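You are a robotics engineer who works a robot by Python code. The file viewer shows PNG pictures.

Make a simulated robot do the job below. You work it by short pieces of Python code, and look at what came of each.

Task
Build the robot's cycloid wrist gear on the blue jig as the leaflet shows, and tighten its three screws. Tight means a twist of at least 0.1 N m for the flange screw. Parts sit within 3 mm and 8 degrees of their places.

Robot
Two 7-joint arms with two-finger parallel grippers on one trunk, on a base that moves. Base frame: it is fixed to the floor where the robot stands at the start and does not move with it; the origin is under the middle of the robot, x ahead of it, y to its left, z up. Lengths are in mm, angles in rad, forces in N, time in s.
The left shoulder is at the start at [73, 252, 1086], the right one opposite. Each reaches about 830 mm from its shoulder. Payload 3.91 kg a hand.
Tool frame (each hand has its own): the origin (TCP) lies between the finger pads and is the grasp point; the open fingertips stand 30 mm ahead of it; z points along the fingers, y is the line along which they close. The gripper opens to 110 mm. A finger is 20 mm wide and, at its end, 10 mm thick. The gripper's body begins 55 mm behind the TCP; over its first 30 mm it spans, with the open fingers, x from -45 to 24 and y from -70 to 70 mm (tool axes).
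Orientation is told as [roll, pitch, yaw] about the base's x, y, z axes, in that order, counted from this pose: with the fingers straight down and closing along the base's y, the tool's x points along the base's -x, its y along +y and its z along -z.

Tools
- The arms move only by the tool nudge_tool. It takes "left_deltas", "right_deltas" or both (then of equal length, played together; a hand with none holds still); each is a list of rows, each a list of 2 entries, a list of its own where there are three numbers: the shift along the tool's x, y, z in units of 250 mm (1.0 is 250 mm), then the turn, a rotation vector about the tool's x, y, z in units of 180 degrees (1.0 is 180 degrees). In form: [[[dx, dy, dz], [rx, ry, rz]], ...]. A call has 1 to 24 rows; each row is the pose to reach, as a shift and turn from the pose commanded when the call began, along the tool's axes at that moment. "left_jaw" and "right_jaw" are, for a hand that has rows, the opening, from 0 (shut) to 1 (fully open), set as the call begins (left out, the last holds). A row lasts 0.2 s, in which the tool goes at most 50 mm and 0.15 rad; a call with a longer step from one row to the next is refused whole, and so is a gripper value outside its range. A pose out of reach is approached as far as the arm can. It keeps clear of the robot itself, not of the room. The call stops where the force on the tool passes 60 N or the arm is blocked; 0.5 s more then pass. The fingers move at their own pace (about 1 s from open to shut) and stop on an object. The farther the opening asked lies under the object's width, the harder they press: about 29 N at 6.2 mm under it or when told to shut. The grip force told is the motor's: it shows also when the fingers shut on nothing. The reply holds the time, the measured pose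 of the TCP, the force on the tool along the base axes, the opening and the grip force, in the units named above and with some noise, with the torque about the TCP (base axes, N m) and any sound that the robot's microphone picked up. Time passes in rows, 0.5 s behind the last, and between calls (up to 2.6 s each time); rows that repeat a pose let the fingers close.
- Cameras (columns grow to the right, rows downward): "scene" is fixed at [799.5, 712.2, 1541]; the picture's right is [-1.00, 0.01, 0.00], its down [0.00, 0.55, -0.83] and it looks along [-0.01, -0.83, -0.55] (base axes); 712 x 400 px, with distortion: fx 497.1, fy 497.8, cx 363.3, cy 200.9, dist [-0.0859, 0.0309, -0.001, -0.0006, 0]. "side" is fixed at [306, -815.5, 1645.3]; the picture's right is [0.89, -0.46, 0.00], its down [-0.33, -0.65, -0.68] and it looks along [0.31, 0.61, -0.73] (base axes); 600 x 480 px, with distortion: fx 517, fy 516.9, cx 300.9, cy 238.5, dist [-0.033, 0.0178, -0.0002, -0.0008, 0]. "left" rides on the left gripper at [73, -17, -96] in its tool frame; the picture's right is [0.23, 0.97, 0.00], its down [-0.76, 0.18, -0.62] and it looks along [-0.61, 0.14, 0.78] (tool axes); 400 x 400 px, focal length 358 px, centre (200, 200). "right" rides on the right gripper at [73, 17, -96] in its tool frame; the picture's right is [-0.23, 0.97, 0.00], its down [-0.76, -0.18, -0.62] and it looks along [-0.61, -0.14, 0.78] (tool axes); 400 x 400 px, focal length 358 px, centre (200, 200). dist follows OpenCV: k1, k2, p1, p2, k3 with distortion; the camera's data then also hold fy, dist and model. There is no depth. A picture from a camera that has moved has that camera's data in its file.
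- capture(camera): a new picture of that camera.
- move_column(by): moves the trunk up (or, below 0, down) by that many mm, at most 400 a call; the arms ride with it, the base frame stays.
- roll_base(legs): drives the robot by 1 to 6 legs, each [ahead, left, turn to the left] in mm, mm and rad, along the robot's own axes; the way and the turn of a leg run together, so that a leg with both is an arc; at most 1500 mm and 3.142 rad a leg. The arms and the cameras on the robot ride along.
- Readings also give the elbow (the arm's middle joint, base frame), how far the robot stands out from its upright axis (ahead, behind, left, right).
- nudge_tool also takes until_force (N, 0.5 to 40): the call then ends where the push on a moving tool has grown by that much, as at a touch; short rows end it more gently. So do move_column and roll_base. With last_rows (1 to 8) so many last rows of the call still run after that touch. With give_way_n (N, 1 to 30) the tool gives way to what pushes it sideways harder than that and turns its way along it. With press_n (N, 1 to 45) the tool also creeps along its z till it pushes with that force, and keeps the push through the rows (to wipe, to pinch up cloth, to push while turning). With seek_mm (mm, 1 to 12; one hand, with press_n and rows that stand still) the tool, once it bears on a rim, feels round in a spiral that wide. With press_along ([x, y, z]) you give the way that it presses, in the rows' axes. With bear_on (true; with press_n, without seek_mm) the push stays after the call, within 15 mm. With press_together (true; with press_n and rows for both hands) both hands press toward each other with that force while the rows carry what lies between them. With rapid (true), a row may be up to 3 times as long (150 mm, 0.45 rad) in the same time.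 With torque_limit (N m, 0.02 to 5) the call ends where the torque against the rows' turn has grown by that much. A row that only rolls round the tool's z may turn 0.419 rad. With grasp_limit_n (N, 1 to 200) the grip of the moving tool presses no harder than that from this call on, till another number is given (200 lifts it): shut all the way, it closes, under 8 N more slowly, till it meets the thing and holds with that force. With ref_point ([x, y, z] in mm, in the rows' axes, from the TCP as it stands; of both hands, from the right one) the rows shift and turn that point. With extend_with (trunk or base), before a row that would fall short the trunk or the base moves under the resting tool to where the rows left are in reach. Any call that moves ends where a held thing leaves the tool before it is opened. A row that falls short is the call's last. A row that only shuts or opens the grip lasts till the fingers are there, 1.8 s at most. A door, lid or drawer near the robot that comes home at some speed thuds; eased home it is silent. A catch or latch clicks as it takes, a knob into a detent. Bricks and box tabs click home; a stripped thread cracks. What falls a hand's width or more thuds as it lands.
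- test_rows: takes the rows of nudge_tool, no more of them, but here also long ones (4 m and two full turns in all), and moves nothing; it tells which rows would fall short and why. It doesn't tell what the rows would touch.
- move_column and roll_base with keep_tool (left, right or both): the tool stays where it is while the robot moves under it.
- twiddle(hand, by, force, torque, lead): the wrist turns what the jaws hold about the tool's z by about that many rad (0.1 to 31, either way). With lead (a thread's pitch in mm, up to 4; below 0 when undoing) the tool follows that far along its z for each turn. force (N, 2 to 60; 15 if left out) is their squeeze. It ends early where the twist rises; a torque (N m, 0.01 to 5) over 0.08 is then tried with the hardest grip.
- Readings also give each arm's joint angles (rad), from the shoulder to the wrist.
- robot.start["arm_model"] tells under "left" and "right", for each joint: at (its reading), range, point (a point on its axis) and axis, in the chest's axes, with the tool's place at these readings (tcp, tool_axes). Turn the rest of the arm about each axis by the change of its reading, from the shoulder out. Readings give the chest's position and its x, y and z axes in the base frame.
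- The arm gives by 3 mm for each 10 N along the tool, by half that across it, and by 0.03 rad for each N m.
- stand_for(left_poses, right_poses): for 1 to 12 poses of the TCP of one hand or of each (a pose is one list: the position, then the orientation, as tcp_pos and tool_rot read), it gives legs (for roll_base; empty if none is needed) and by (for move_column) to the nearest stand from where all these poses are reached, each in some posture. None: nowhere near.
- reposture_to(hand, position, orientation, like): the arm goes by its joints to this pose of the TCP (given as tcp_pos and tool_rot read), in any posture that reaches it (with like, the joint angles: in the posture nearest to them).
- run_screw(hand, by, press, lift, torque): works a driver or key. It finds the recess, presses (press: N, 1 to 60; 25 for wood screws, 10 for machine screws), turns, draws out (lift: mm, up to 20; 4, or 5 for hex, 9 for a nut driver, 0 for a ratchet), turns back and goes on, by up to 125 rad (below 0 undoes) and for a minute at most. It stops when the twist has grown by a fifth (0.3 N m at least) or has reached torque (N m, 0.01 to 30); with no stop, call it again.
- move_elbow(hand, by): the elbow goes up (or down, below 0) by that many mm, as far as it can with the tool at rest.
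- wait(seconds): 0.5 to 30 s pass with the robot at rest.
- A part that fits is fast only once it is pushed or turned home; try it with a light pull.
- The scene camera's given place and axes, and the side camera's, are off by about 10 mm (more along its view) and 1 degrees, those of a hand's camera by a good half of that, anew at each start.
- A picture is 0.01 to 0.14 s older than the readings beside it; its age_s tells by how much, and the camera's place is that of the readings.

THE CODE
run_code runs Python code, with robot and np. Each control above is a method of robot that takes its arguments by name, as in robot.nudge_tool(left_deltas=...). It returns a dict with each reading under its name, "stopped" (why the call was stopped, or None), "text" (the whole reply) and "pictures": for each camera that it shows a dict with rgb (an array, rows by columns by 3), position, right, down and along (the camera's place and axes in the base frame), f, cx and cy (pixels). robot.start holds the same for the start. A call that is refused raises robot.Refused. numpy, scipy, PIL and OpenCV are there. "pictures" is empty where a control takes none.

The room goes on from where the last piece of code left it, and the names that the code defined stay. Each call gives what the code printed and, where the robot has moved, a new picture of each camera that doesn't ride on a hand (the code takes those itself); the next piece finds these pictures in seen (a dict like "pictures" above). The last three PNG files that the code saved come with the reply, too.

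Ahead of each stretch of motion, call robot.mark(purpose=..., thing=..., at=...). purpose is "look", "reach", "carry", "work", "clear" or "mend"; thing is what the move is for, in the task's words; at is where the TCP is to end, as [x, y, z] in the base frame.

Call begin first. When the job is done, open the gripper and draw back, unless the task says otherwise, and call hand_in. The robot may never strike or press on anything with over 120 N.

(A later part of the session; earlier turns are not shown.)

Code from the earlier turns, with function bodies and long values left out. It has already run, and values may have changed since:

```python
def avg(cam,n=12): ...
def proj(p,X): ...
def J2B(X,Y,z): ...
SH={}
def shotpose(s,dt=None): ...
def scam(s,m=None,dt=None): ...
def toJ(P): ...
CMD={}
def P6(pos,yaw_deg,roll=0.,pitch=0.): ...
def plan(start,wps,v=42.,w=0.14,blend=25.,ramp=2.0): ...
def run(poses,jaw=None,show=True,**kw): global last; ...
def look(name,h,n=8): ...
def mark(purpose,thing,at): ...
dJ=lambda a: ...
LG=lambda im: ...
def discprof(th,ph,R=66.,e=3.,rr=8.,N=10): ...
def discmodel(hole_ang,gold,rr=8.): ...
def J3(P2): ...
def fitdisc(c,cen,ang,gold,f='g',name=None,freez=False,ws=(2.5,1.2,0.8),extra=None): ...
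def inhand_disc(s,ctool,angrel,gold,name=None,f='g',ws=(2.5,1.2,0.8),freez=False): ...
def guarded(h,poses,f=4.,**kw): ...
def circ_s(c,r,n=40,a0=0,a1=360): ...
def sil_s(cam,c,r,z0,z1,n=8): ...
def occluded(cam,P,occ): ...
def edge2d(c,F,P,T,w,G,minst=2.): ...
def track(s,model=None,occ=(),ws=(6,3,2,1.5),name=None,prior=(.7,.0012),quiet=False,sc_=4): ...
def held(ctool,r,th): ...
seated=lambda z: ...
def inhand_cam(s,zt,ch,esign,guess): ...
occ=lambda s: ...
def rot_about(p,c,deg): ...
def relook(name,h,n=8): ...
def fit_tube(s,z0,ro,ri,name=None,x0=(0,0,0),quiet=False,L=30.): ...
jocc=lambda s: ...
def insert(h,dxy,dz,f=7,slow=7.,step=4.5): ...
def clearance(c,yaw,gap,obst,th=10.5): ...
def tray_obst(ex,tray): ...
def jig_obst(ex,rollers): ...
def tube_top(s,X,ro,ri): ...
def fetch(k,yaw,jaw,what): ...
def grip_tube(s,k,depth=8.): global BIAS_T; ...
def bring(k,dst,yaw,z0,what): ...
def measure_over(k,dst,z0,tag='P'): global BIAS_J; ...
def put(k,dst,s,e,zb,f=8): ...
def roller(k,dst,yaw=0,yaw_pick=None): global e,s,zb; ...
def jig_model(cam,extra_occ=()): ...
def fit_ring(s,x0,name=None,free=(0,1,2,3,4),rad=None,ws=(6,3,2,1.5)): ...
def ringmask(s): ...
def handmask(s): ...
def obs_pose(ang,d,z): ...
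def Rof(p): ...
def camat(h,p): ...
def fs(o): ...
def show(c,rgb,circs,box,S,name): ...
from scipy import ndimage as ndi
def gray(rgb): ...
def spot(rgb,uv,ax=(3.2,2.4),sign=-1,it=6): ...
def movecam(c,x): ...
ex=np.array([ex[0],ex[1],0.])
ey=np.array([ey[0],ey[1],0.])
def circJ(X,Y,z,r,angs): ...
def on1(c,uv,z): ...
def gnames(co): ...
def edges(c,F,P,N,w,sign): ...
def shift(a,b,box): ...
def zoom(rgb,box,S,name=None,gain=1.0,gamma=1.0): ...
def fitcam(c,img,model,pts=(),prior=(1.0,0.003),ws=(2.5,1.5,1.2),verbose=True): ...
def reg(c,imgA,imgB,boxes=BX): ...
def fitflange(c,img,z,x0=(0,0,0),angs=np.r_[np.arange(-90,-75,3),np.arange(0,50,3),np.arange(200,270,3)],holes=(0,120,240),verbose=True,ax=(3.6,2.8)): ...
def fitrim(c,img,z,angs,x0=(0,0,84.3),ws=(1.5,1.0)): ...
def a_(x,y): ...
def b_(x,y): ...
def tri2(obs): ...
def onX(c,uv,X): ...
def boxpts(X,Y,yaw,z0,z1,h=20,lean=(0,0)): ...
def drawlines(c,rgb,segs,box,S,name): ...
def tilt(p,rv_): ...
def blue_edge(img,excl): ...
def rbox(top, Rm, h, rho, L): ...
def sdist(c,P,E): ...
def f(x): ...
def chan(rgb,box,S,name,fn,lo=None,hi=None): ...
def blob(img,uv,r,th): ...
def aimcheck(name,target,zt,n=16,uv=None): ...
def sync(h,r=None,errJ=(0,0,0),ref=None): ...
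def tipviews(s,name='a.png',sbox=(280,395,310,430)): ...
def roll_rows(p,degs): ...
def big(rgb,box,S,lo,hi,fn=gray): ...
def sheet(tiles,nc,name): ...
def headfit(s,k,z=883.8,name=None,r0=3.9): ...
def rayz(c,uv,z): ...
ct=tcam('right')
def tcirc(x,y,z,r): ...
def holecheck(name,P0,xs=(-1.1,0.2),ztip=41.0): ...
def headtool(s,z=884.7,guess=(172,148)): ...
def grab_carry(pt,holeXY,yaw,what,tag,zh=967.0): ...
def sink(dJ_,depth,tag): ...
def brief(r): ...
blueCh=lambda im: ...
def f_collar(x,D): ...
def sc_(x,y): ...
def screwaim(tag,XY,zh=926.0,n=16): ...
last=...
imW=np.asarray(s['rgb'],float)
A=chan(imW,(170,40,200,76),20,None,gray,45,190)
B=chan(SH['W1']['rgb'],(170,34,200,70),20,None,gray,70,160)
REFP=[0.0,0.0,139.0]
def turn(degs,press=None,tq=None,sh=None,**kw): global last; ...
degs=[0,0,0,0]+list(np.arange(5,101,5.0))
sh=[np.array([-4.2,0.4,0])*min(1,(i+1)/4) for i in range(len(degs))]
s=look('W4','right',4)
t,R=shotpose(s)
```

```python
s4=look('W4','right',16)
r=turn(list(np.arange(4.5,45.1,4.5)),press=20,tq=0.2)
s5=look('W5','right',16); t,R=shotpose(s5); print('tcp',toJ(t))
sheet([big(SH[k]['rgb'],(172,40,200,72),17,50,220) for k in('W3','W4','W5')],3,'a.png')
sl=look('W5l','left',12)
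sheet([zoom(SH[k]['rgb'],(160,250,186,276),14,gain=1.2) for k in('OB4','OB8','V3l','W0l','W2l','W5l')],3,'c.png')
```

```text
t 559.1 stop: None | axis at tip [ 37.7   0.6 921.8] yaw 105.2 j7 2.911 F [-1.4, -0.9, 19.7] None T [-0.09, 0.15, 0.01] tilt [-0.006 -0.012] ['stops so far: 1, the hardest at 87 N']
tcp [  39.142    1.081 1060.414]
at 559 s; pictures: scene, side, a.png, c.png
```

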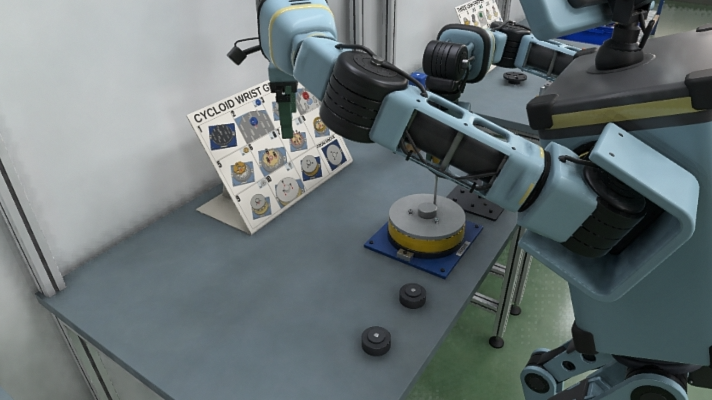

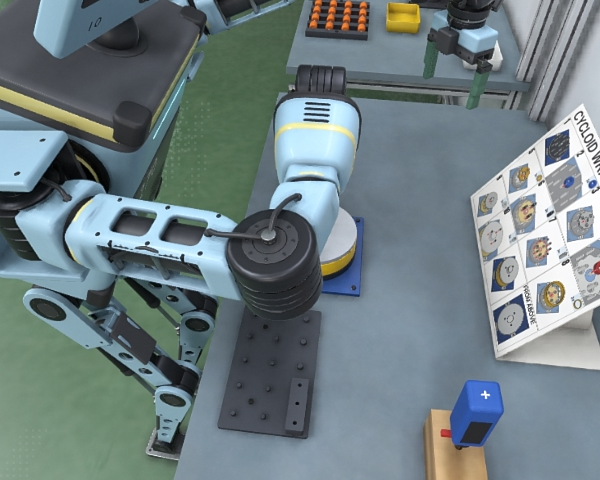

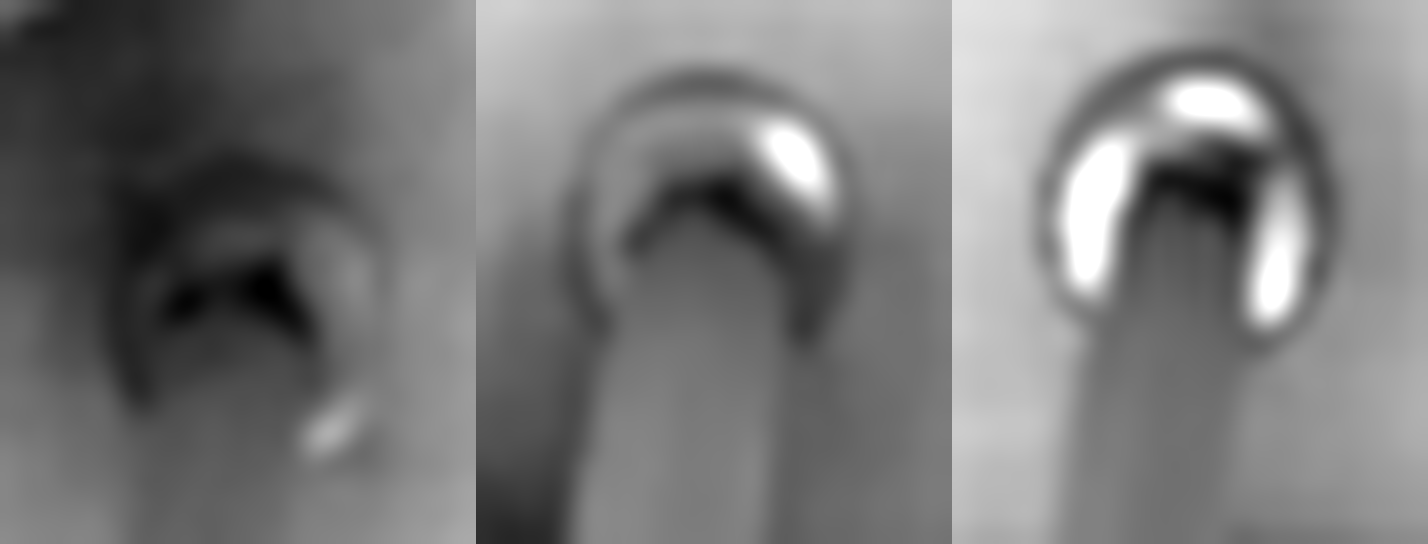

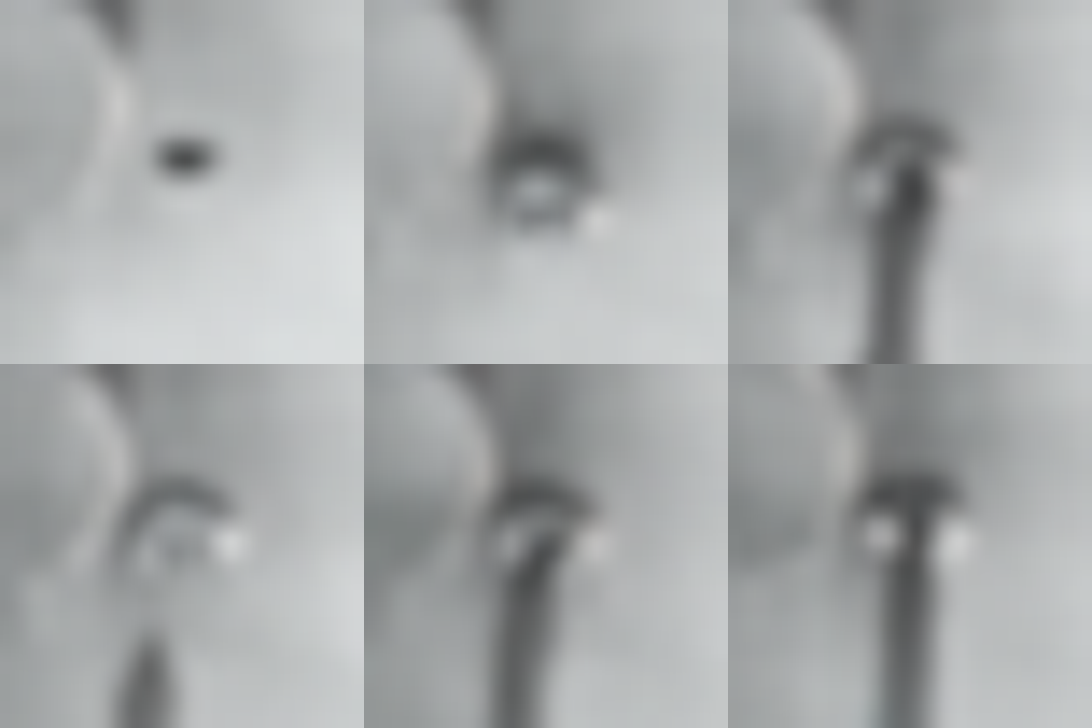

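```python
degs=[0,0,-10,-32,-55,-78,-100,-115,-115]
dz=[-6,-12,-17,-21,-24,-25,-25,-25,-25]
r=turn(degs,sh=[[0,0,z] for z in dz]) if False else None
rows=[[[0,0,z/250],[0,0,d/180]] for d,z in zip([0,0,0,-8,-16,-24,-32,-40,-48,-56,-64,-72,-80,-88,-96,-104,-110,-115],[-6,-12,-17,-20,-22,-23,-24]+[-24]*11)]
r=robot.nudge_tool(right_deltas=rows); last=r; brief(r)
s=look('W6','right',40); t,R=shotpose(s); print('tcp',toJ(t),R[:,2]@ex,R[:,2]@ey)
def at_screw(k,XY,z,half=13,S=18,lo=60,hi=190):
    c=scam(SH[k]); u,v=proj(c,J2B(XY[0],XY[1],z))[0]; u=int(round(u)); v=int(round(v))
    return big(SH[k]['rgb'],(u-half,max(0,v-half-2),u+half,v+half),S,lo,hi)
sheet([at_screw(k,(37.7,-.4),921.4) for k in('W0','W1','W6')],3,'a.png')
zoom(s['rgb'],(150,10,220,100),9,'b.png',gain=1.2)
```

```text
time_s: 563.2
right_tcp_pos: [635.0, -232.7, 1075.7]
right_tool_rot: [-0.016, -0.003, -3.023]
right_force: [-0.4, -0.4, -1.6]
right_wrist_torque: [0.03, 0.02, 0.01]
right_finger_gap: 26.8
right_gripper_force: 28.9
right_joint angles: [2.023, 0.307, -1.393, 1.899, -1.429, 1.726, 0.909]
right joints allow a turn about the tool's z of: [2.094, -3.84]
stops so far: 1, the hardest at 87 N
tcp [  39.46     2.762 1075.689] -0.010615395688059179 -0.012404069442871585
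at 563 s; pictures: scene, side, a.png, b.png
```

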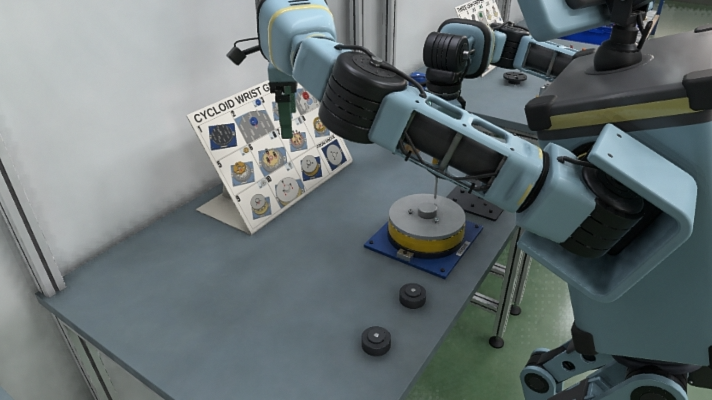

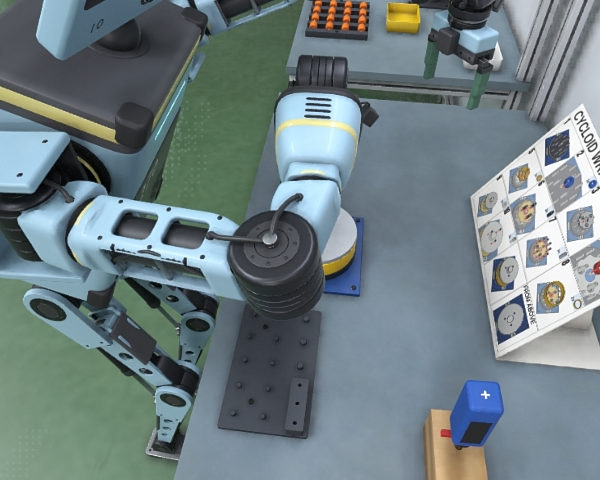

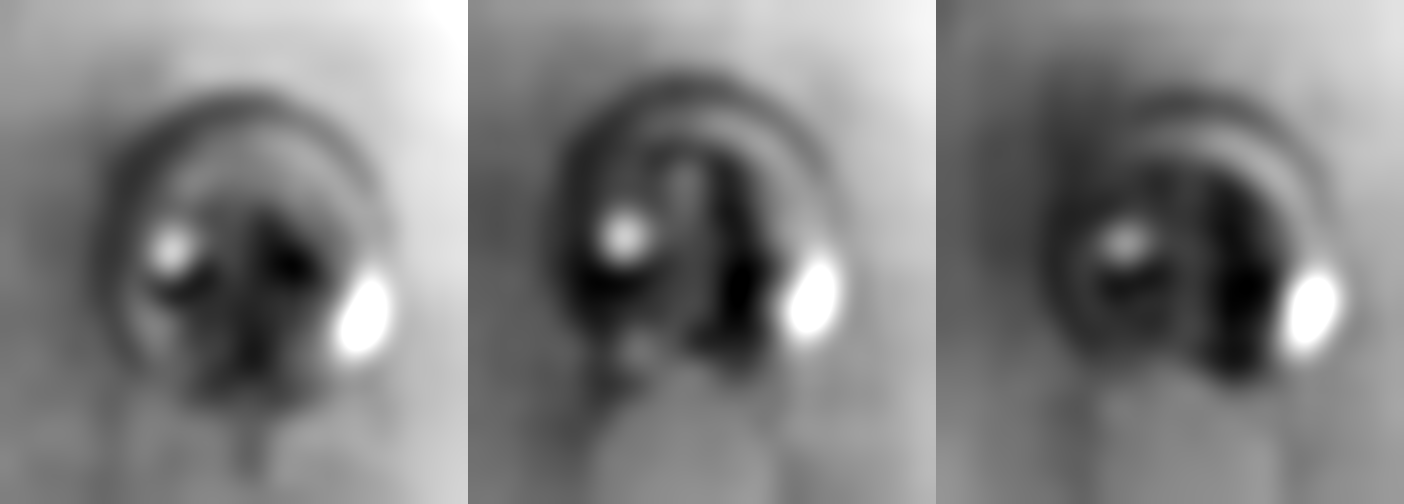

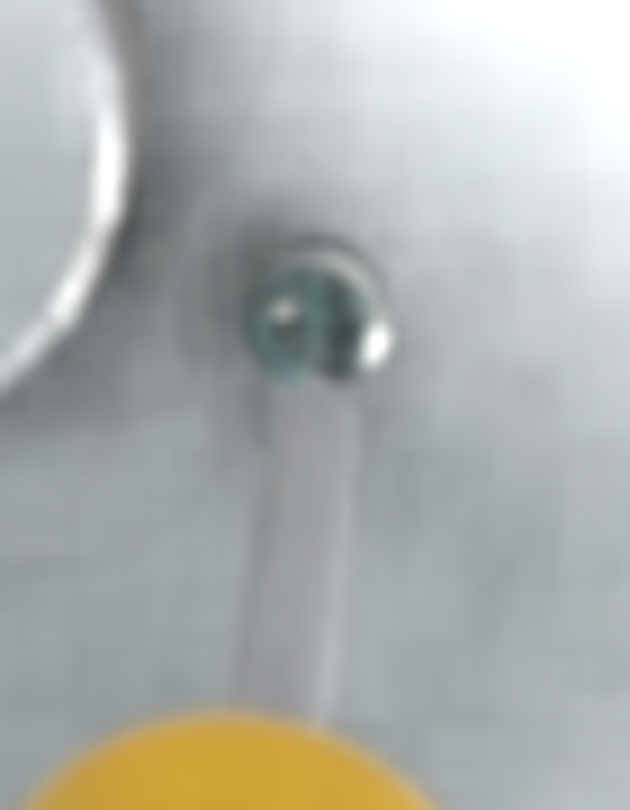

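```python
hp=rayz(ct,[185.1,44.8],t[2]-921.4); tp=rayz(ct,[185.3,52.3],139.5); print('head in tool',hp,'tip',tp)
sync('right',ref=np.radians(-173)); g=CMD['right'].copy()
tipW=g[:3]+Rof(g)@tp; headW=g[:3]+Rof(g)@hp
p=P6(g[:3],-100); p[:3]=headW-Rof(p)@tp; p[2]=g[2]-10
rows=[]
for k in(.15,.35,.55,.75,.9,1):
    q=g*(1-k)+p*k; rows.append(q)
mark('reach','first flange screw',p[:3])
r=run({'right':np.array(rows)})
r=turn([0]*6,press=12)
s=look('W7','right',8); t,R=shotpose(s); print('tcp',toJ(t),R[:,2]@ex,R[:,2]@ey); zoom(s['rgb'],(160,30,210,110),10,'a.png',gain=1.2)
```

```text
head in tool [ -0.032   0.286 154.289] tip [ -0.518   0.909 139.5  ]
t=564.8 n=6 stopped=None ["right joints allow a turn about the tool's z of: [2.793, -3.142]", 'stops so far: 1, the hardest at 87 N']
  right J [  36.4    1.2 1064.9] yaw -100.2 err [ 0.7  1.1 -0.8] [-3. -3. -4.] F [-0.2, -0.2, -0.9] T [0.0, 0.02, 0.01] gap 26.8 gf 29.1
t 566.2 stop: None | axis at tip [ 35.8  -1.  920.6] yaw -100.3 j7 0.237 F [0.3, 0.1, 10.9] [-0.09, 0.07, 8.46] T [0.06, 0.05, 0.02] tilt [-0.001 -0.004] ['stops so far: 1, the hardest at 87 N']
tcp [  36.69    -0.824 1059.312] -0.00272763522402818 -0.0036819591262039777
at 566 s; pictures: scene, side, a.png
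```

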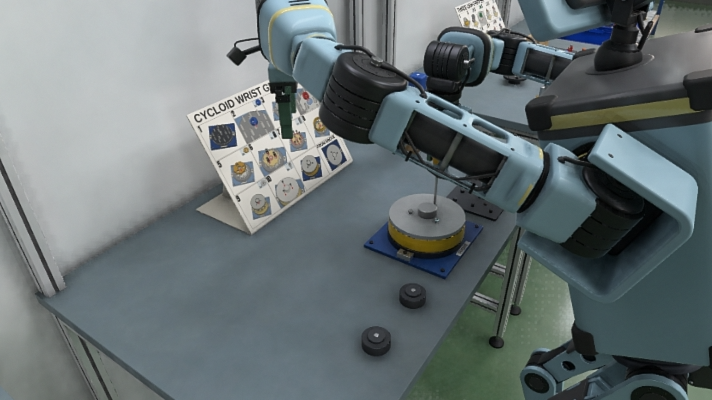

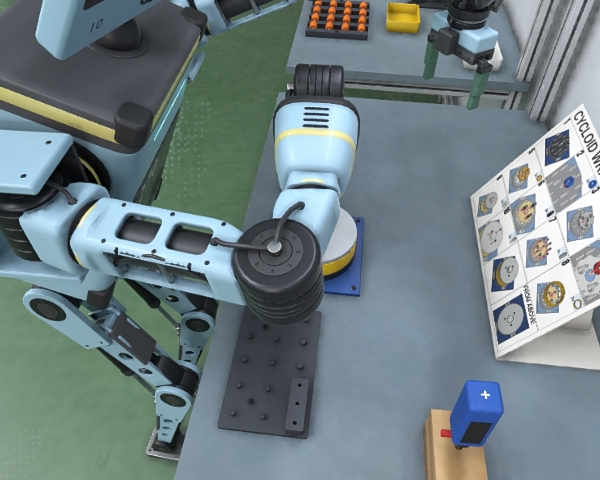

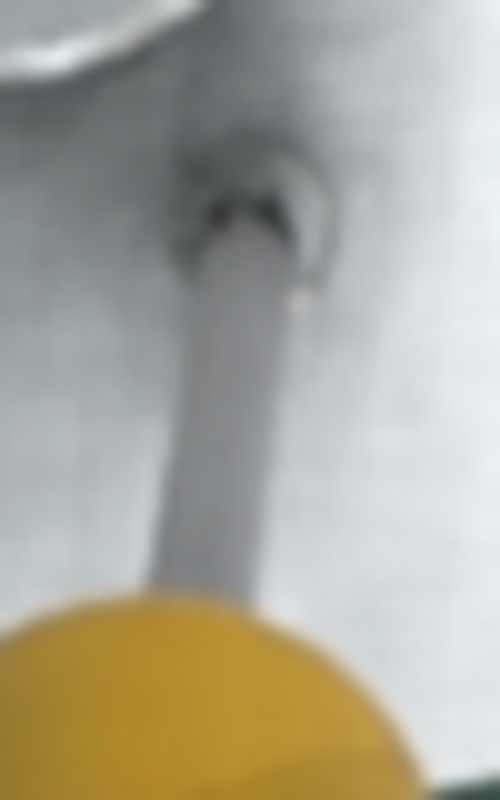

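```python
mark('work','first flange screw',J2B(37,0,1058))
r=turn([0,0,0,0]+list(np.arange(1.5,30.1,1.5)),press=36,tq=0.16)
s=look('W8','right',4); t,R=shotpose(s); print('tcp',toJ(t),R[:,2]@ex,R[:,2]@ey); zoom(s['rgb'],(160,30,210,110),10,'a.png',gain=1.2)
```

```text
t 570.6 stop: stopped in row 20 (right hand): the torque grew by the amount asked; the commanded pose is now the measured one | axis at tip [ 35.8   1.7 916. ] yaw -120.7 j7 0.597 F [-1.4, 0.8, 1.9] None T [0.08, 0.03, 0.02] tilt [-0.004  0.006] ['stops so far: 1, the hardest at 87 N', 'stopped in row 20 (right hand): the torque grew by the amount asked; the commanded pose is now the measured one']
tcp [  36.778    0.896 1054.885] -0.004106774266773019 0.005997727072294058
at 571 s; pictures: scene, side, a.png
```

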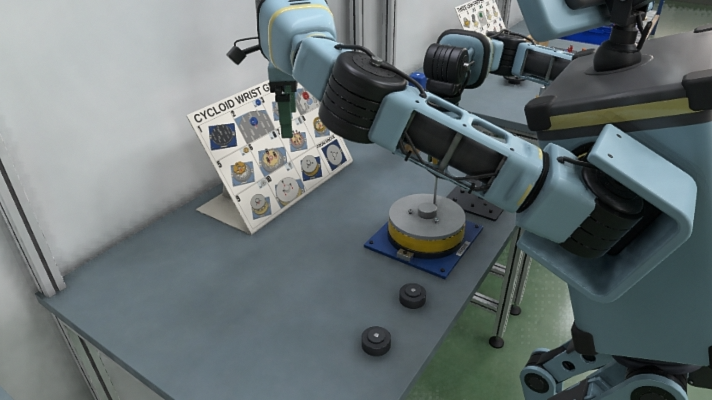

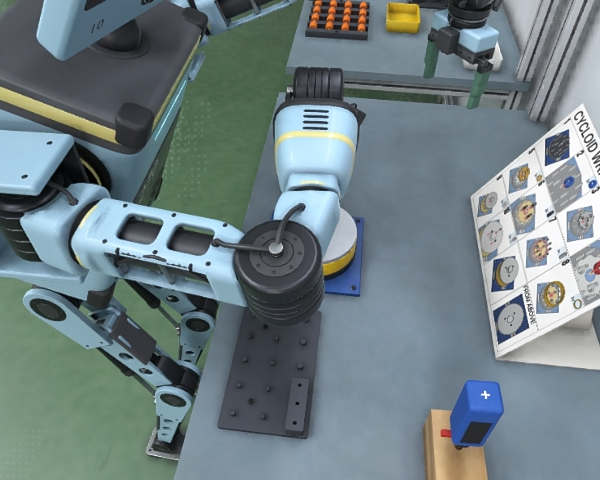

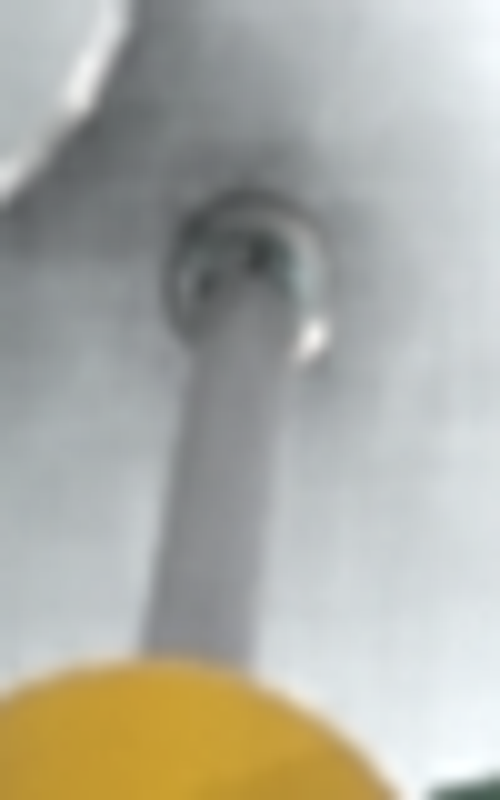

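```python
sync('right',ref=np.radians(-154)); g=CMD['right'].copy()
TIPT=np.array([-0.6,0.4,135.3]); REFP=[0,0,135.3]
W=P6(J2B(-18.3,32.0,1067),-55)
mark('reach','second flange screw',W[:3])
l1=g.copy(); l1[2]+=7
a=P6(J2B(36,2,1084),-108); b=P6(J2B(-16,31,1084),-68)
pp=np.vstack([[l1],plan(l1,[a,b,W],v=22,w=0.14,blend=8,ramp=1.2)])
print([(np.round(toJ(p[:3])).tolist(),round(np.degrees(p[5])+33.4)) for p in pp])
r=run({'right':pp})
s,cD,t,R=screwaim('X0',(-18.0,31.0),zh=926.2,n=16)
```

```text
[([36.0, 1.0, 1062.0], -121), ([36.0, 1.0, 1069.0], -117), ([35.0, 2.0, 1081.0], -109), ([28.0, 6.0, 1084.0], -102), ([19.0, 11.0, 1084.0], -95), ([10.0, 17.0, 1084.0], -88), ([1.0, 22.0, 1084.0], -81), ([-9.0, 27.0, 1084.0], -74), ([-15.0, 31.0, 1081.0], -66), ([-18.0, 32.0, 1073.0], -59), ([-18.0, 32.0, 1067.0], -55)]
t=573.2 n=11 stopped=None ["right joints allow a turn about the tool's z of: [3.665, -2.269]", 'stops so far: 1, the hardest at 87 N']
  right J [ -19.1   33.1 1067.3] yaw -54.9 err [1.4 0.1 0.3] [ 3. -2.  2.] F [-0.4, 0.0, -1.4] T [0.0, -0.01, 0.01] gap 26.7 gf 28.5
tcp [ -18.982   32.416 1066.001] tip [-18.678  33.468 930.703] z axis [0.    0.003]
at 573 s; pictures: scene, side, a.png, c.png
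```

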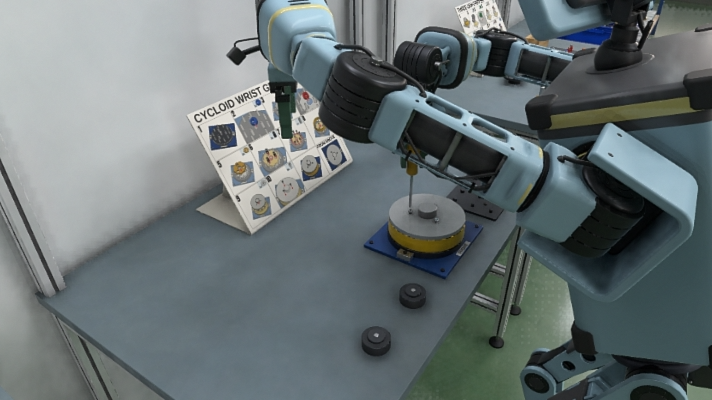

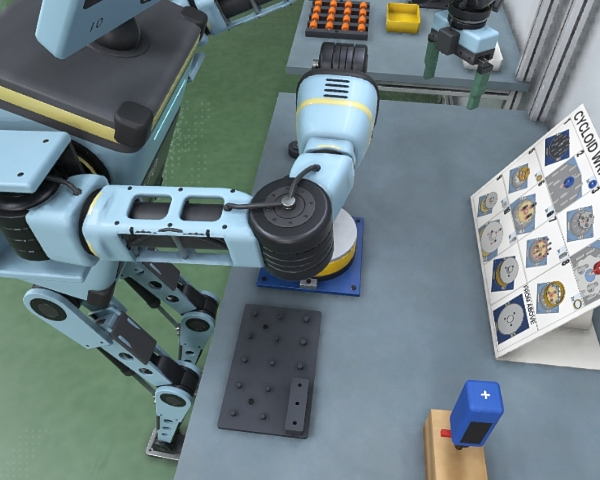

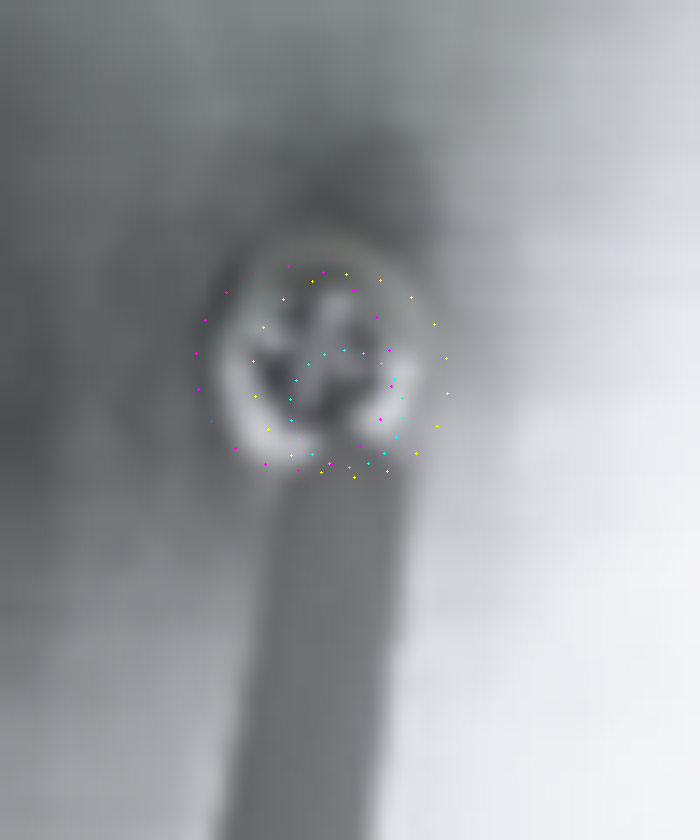

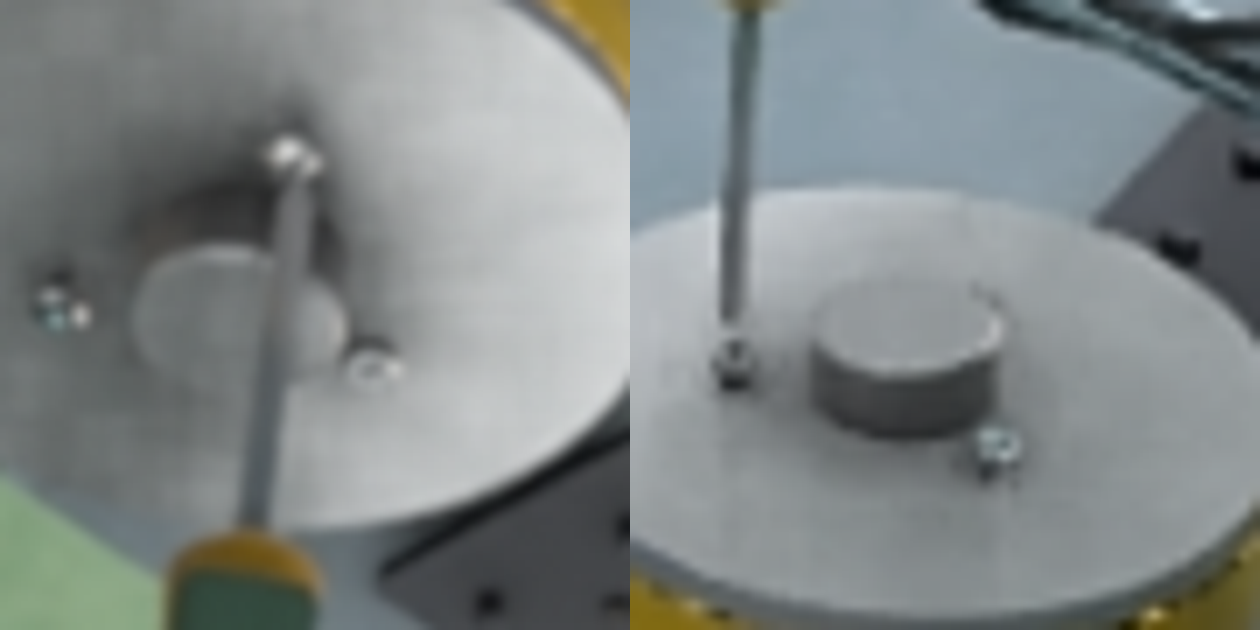

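```python
tp=rayz(ct,[184.5,57.7],133.5); hp=rayz(ct,[182.2,51.6],139.8); print(tp,hp)
d=(hp-tp)*0.9; d[2]=0
mark('work','second flange screw',J2B(-18.3,32,1055))
r=turn([0,0],sh=[d*0.6,d])
r=turn([0]*4,press=14)
s=look('X1','right',4); t,R=shotpose(s); print('tcp',toJ(t),R[:,2]@ex,R[:,2]@ey); A=zoom(s['rgb'],(160,35,210,105),9,gain=1.2); A.save('a.png')
```

```text
[ -1.837   0.316 133.5  ] [  0.229  -0.919 139.8  ]
t 573.7 stop: None | axis at tip [-21.2  31.8 931.8] yaw -55.1 j7 -0.628 F [-0.5, 0.5, -0.3] None T [0.01, 0.02, 0.01] tilt [-0.     0.004] ['stops so far: 1, the hardest at 87 N']
t 574.8 stop: None | axis at tip [-21.   31.6 923.9] yaw -55.1 j7 -0.627 F [-1.0, 0.0, 17.1] [-0.42, -0.4, 7.4] T [-0.09, 0.08, -0.02] tilt [0.002 0.005] ['stops so far: 1, the hardest at 87 N']
tcp [ -20.64    30.262 1058.876] 0.0018462200049142862 0.00436744679394988
at 575 s; pictures: scene, side, a.png
```

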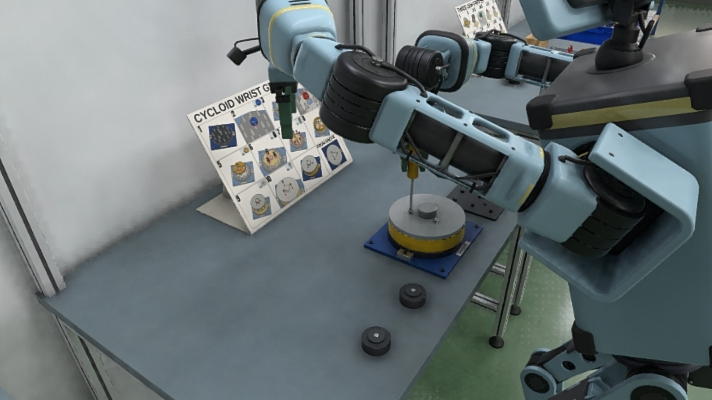

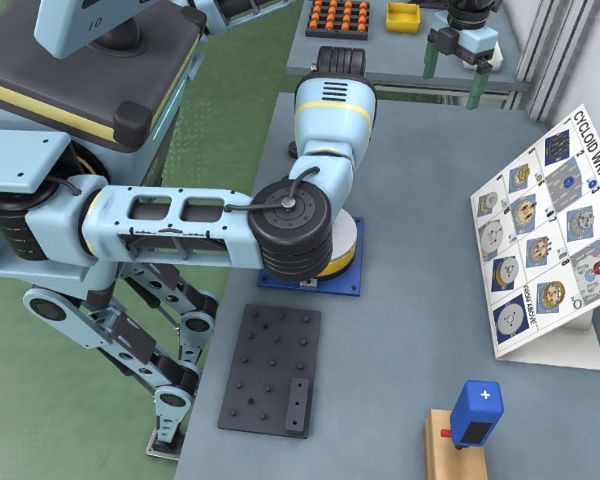

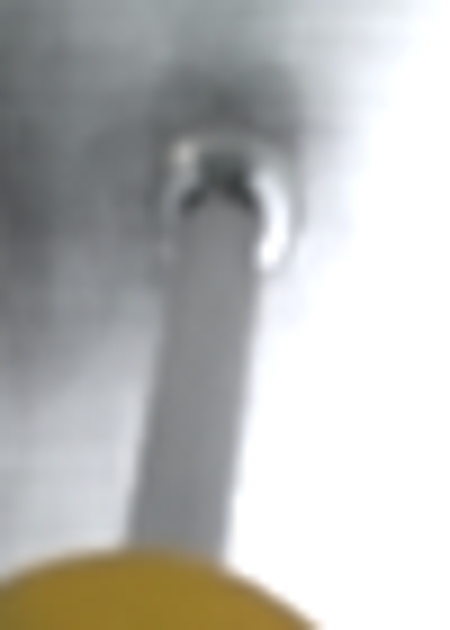

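```python
def wrap(d): return (d+180)%360-180
def ramp(total,step=22.0,first=(8,22)):
    n=int(np.ceil(abs(total)/step))+1
    w=np.ones(n); w[0]=w[-1]=0.5
    return np.cumsum(w)/w.sum()*total
def zlook(tag):
    s=look(tag,'right',3); t,R=shotpose(s); a=t+R[:,2]*135; print('   ',tag,'tcp z %.2f'%t[2],'axis',toJ(a)[:2].round(1)); return s
degs=[4,11]+list(11+ramp(172)); sh=[np.array([-1.9,0.2,0])*min(1,(i+1)/2) for i in range(len(degs))]
print(np.round(degs))
r=turn([wrap(d) for d in degs],press=14,sh=sh)
s=zlook('X2'); zoom(s['rgb'],(160,35,210,105),9,'a.png',gain=1.2)
```

```text
[  4.  11.  22.  43.  65.  86. 108. 129. 151. 172. 183.]
t 577.7 stop: None | axis at tip [-18.1  33.4 923.4] yaw 122.3 j7 2.553 F [-1.0, -3.0, 13.9] None T [-0.24, 0.1, 0.01] tilt [0.009 0.01 ] ['stops so far: 1, the hardest at 87 N']
    X2 tcp z 1058.52 axis [-17.6  33. ]
at 578 s; pictures: scene, side, a.png
```

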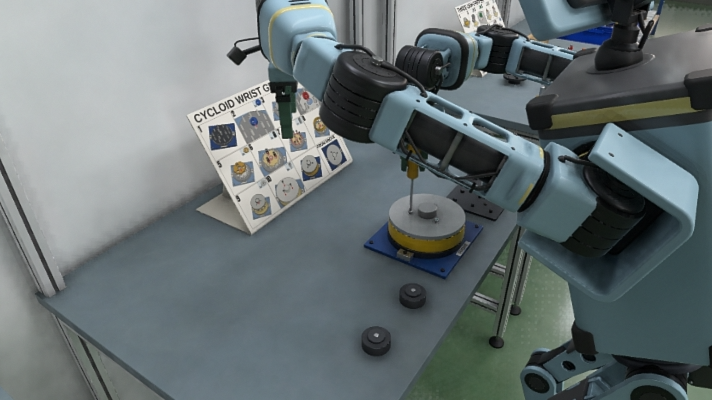

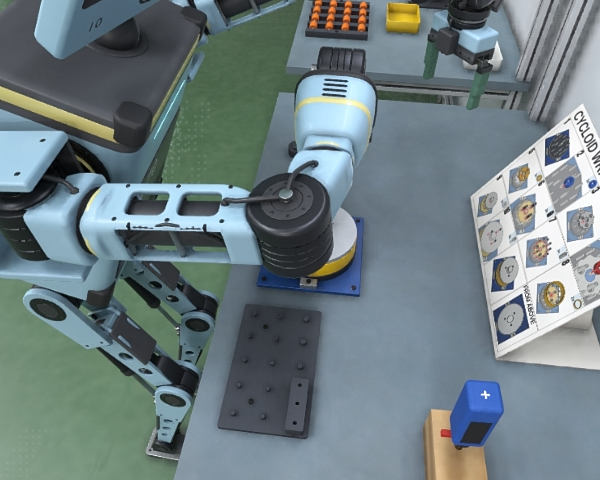

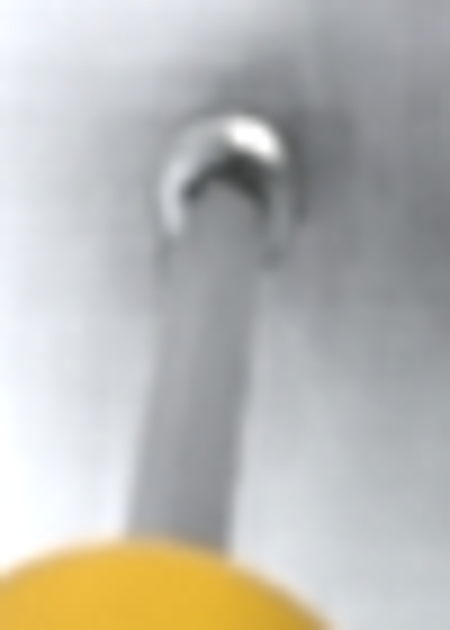

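```python
REF=[-1.1,0.3,135.0]
def back(total=278,up=9.0,down=3.0):
    rr=ramp(total-10)
    degs=[0,-5]+list(-5-rr)+[-total]; dz=[-5.5,-up]+[-up]*len(rr)+[-up+down]
    return turn([wrap(d) for d in degs],sh=[[0,0,z] for z in dz],ref_point=REF)
def fwd(total=278,press=14,**kw):
    degs=[0,0,4]+list(4+ramp(total-4))
    return turn([wrap(d) for d in degs],press=press,ref_point=REF,**kw)
try:
    r=back(); s1_=zlook('X3')
    r=fwd(); s=zlook('X4')
    sheet([zoom(x_['rgb'],(160,35,210,105),9,gain=1.2) for x_ in(s1_,s)],2,'a.png')
except robot.Refused as e: print('refused',e)
```

```text
t 581.5 stop: None | axis at tip [-18.6  31.2 923.7] yaw 40.2 j7 -2.29 F [0.1, -0.8, 1.7] None T [-0.09, 0.03, 0.03] tilt [0.003 0.001] ['stops so far: 1, the hardest at 87 N']
    X3 tcp z 1059.20 axis [-17.9  29.9]
t 585.9 stop: None | axis at tip [-18.4  33.1 922.2] yaw 122.0 j7 2.559 F [0.1, -2.0, 13.1] None T [-0.23, 0.09, 0.04] tilt [0.009 0.009] ['stops so far: 1, the hardest at 87 N']
    X4 tcp z 1058.04 axis [-18.1  31.9]
at 586 s; pictures: scene, side, a.png
```

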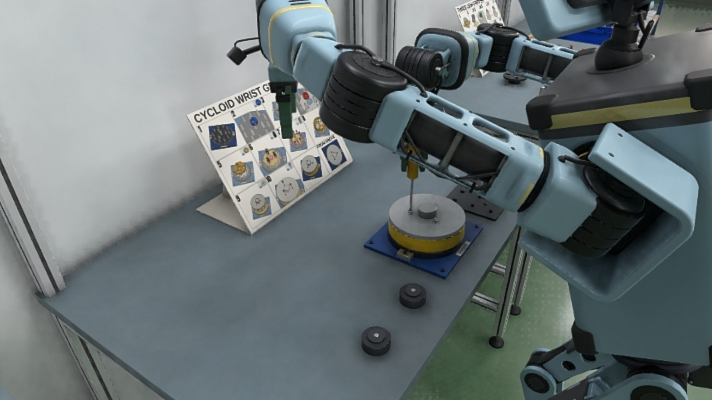

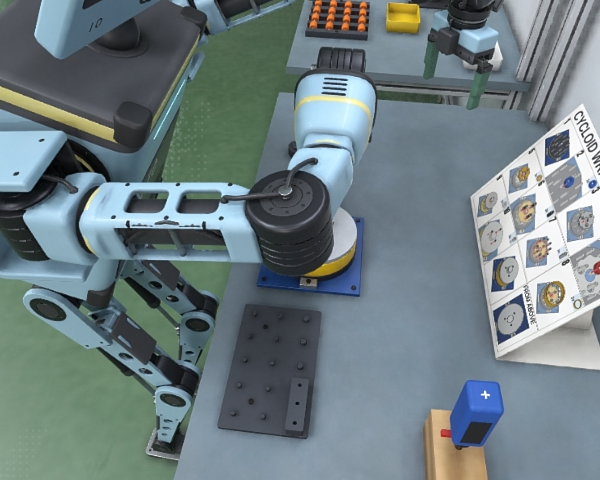

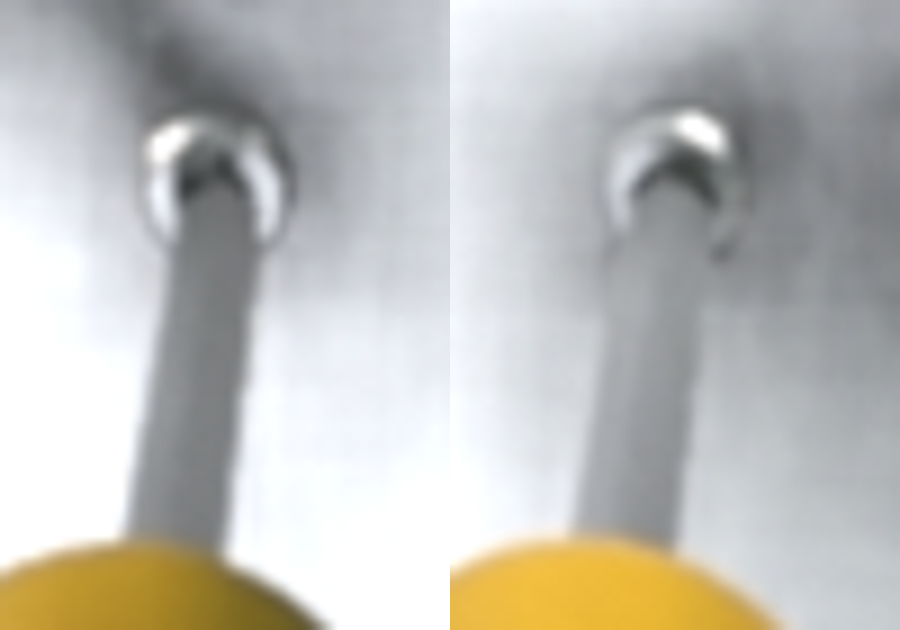

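```python
def back(total=278,up=10.5,down=4.0):
    rr=ramp(total-10)
    degs=[0,-5]+list(-5-rr)+[-total]; dz=[-6.5,-up]+[-up]*len(rr)+[-up+down]
    return turn([wrap(d) for d in degs],sh=[[0,0,z] for z in dz],ref_point=REF)
def ok_(r,XY):
    P=np.r_[r['right_tcp_pos'],r['right_tool_rot']]; a=toJ(P[:3]+Rof(P)@np.array(REFP))
    return r['stopped'] is None and np.hypot(a[0]-XY[0],a[1]-XY[1])<3.6 and np.hypot(*r['right_force'][:2])<7
Q2=(-18.6,32.1); ims=[]
for i in range(4):
    r=back()
    if not ok_(r,Q2): print('halt'); break
    r=fwd(); s=zlook('X%d'%(5+i)); ims.append(zoom(s['rgb'],(160,35,210,105),7,gain=1.2))
    if not ok_(r,Q2): print('halt'); break
sheet(ims,4,'a.png')
sl=look('X8l','left',6); SC=avg('scene',8)
sheet([zoom(sl['rgb'],(120,210,210,300),7,gain=1.2),zoom(SC['rgb'],(400,175,463,238),10,gain=1.3)],2,'c.png')
```

```text
t 589.6 stop: None | axis at tip [-19.9  30.9 925. ] yaw 40.1 j7 -2.288 F [0.1, -1.0, -1.0] None T [-0.01, -0.04, 0.01] tilt [0.002 0.001] ['stops so far: 1, the hardest at 87 N']
t 594.1 stop: None | axis at tip [-18.   32.9 922.5] yaw 122.2 j7 2.557 F [0.3, -1.0, 13.0] None T [-0.19, 0.03, -0.01] tilt [0.005 0.008] ['stops so far: 1, the hardest at 87 N']
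    X5 tcp z 1058.00 axis [-17.8  31.4]
t 597.9 stop: None | axis at tip [-18.3  31.8 922. ] yaw 40.2 j7 -2.288 F [0.5, -1.7, 0.9] None T [-0.05, -0.03, 0.03] tilt [-0.002  0.001] ['stops so far: 1, the hardest at 87 N']
t 602.4 stop: None | axis at tip [-19.1  31.7 920.9] yaw 122.1 j7 2.564 F [-1.0, -0.6, 12.2] None T [-0.18, 0.04, 0.0] tilt [0.007 0.009] ['stops so far: 1, the hardest at 87 N']
    X6 tcp z 1056.22 axis [-18.3  30.9]
t 606.2 stop: None | axis at tip [-19.6  31.2 921.8] yaw 40.0 j7 -2.286 F [-0.2, -0.8, 0.4] None T [-0.12, -0.02, 0.0] tilt [ 0.007 -0.002] ['stops so far: 1, the hardest at 87 N']
t 610.6 stop: None | axis at tip [-17.4  32.  920.2] yaw 122.3 j7 2.562 F [-1.3, -1.0, 11.8] None T [-0.29, 0.08, 0.0] tilt [0.011 0.011] ['stops so far: 1, the hardest at 87 N']
    X7 tcp z 1055.15 axis [-17.5  31.4]
t 614.4 stop: None | axis at tip [-19.5  30.6 921.9] yaw 40.2 j7 -2.292 F [-0.3, -1.2, -0.3] None T [-0.09, 0.06, -0.02] tilt [ 0.004 -0.003] ['stops so far: 1, the hardest at 87 N']
t 618.8 stop: None | axis at tip [-18.3  33.1 919.1] yaw 122.3 j7 2.552 F [-0.6, -1.6, 12.8] None T [-0.28, 0.09, 0.04] tilt [0.002 0.007] ['stops so far: 1, the hardest at 87 N']
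    X8 tcp z 1054.33 axis [-17.8  32. ]
at 619 s; pictures: scene, side, a.png, c.png
```

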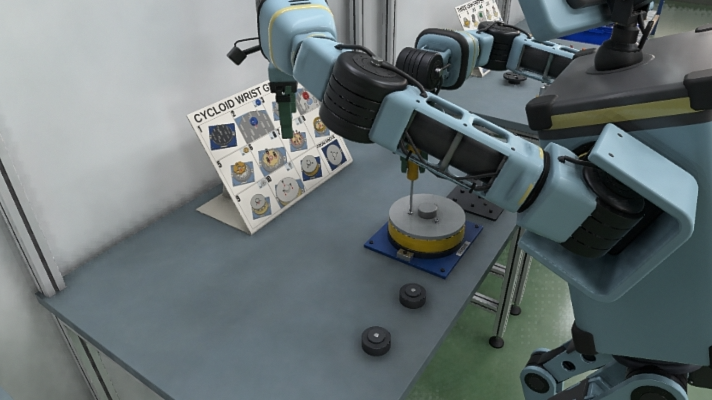

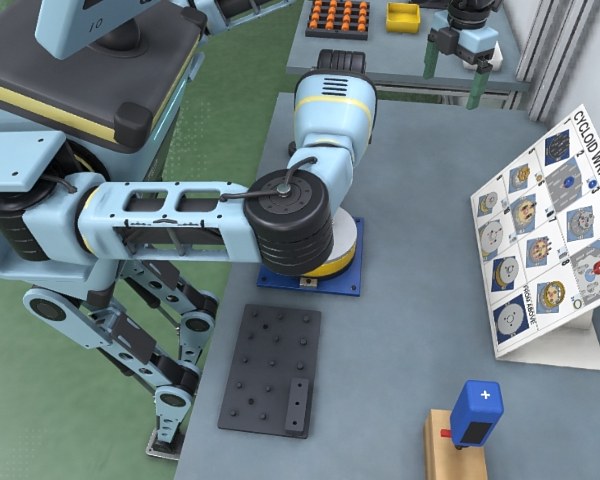

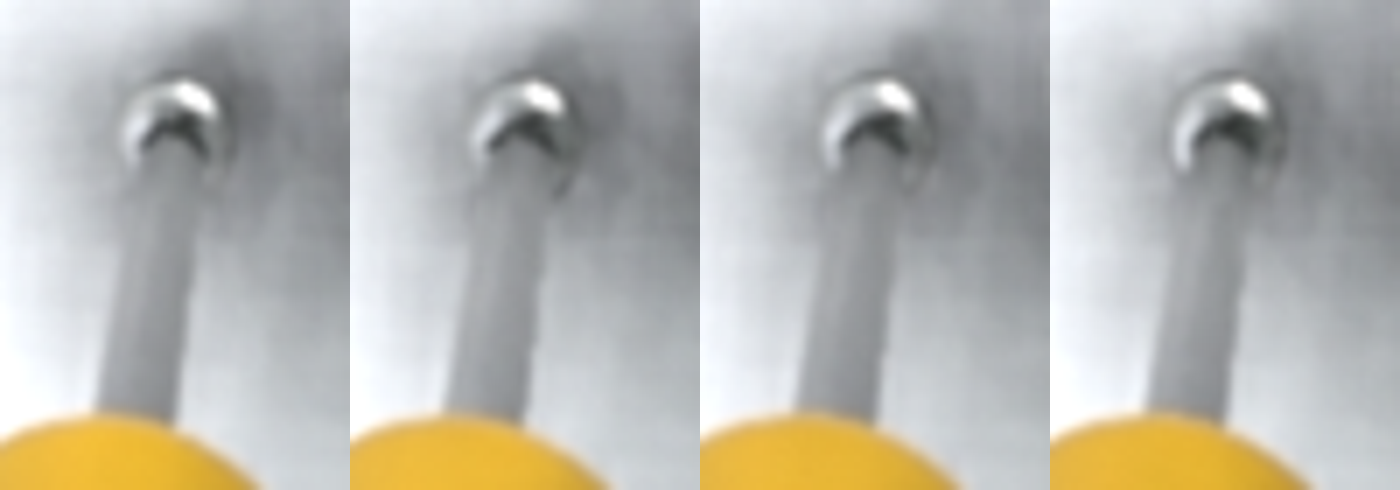

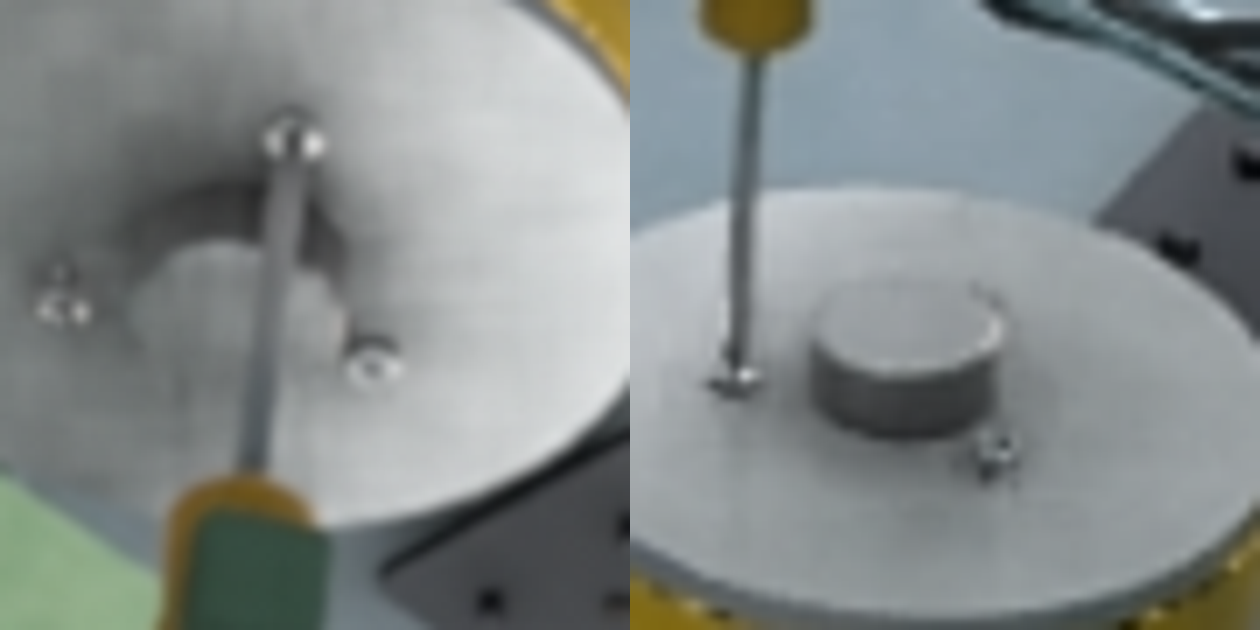

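```python
XY2=(-18.55,32.1)
mark('work','screw 2: tighten with the hand driver',J2B(XY2[0],XY2[1],1054))
r=back()
if ok_(r,XY2):
    r=turn([0,0,4,12,24,36,45],press=14,ref_point=REF,tq=0.16)
    zlook('s2e')
```

```text
t 622.5 stop: None | axis at tip [-19.   31.2 919.5] yaw 40.1 j7 -2.29 F [-1.0, -1.7, -0.4] None T [-0.1, 0.02, -0.01] tilt [0.002 0.001] ['stops so far: 1, the hardest at 87 N']
t 624.4 stop: None | axis at tip [-18.3  29.8 919.9] yaw -4.8 j7 -1.503 F [-0.5, -2.1, 13.9] None T [-0.3, 0.08, 0.01] tilt [0.007 0.005] ['stops so far: 1, the hardest at 87 N']
    s2e tcp z 1054.98 axis [-18.4  30.6]
at 624 s; pictures: scene, side
```

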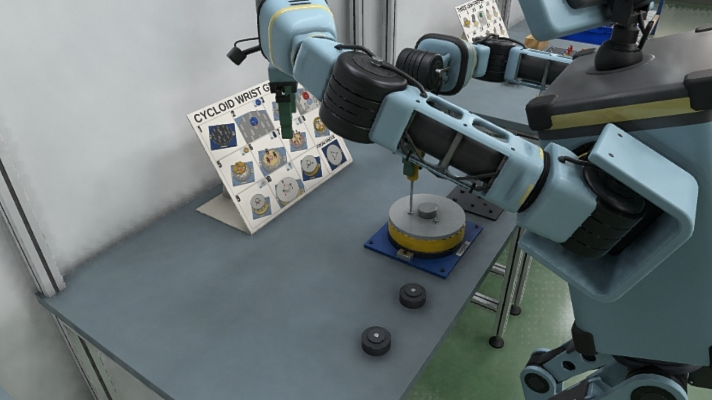

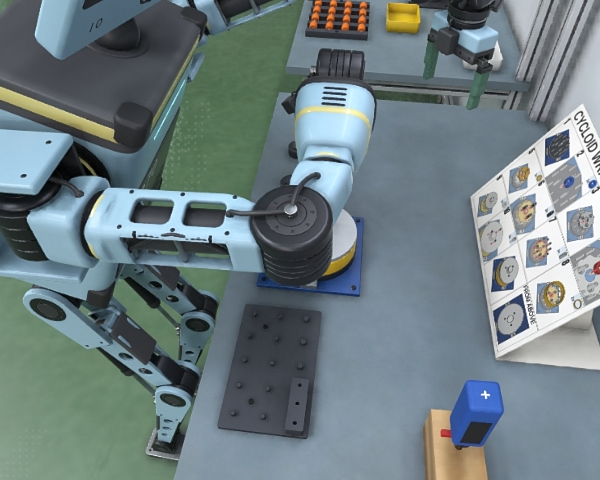

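```python
degs=[0,0,0]+list(ramp(228,step=12.0))
print(len(degs))
r=turn([wrap(d) for d in degs],press=34,ref_point=REF,tq=0.16)
zlook('s2f')
```

```text
23
t 629.4 stop: None | axis at tip [-17.7  33.2 918.6] yaw 127.4 j7 2.47 F [-1.9, -1.9, 33.2] None T [-0.39, 0.27, 0.0] tilt [0.009 0.012] ['stops so far: 1, the hardest at 87 N']
    s2f tcp z 1053.96 axis [-17.8  31.7]
at 630 s; pictures: scene, side
```

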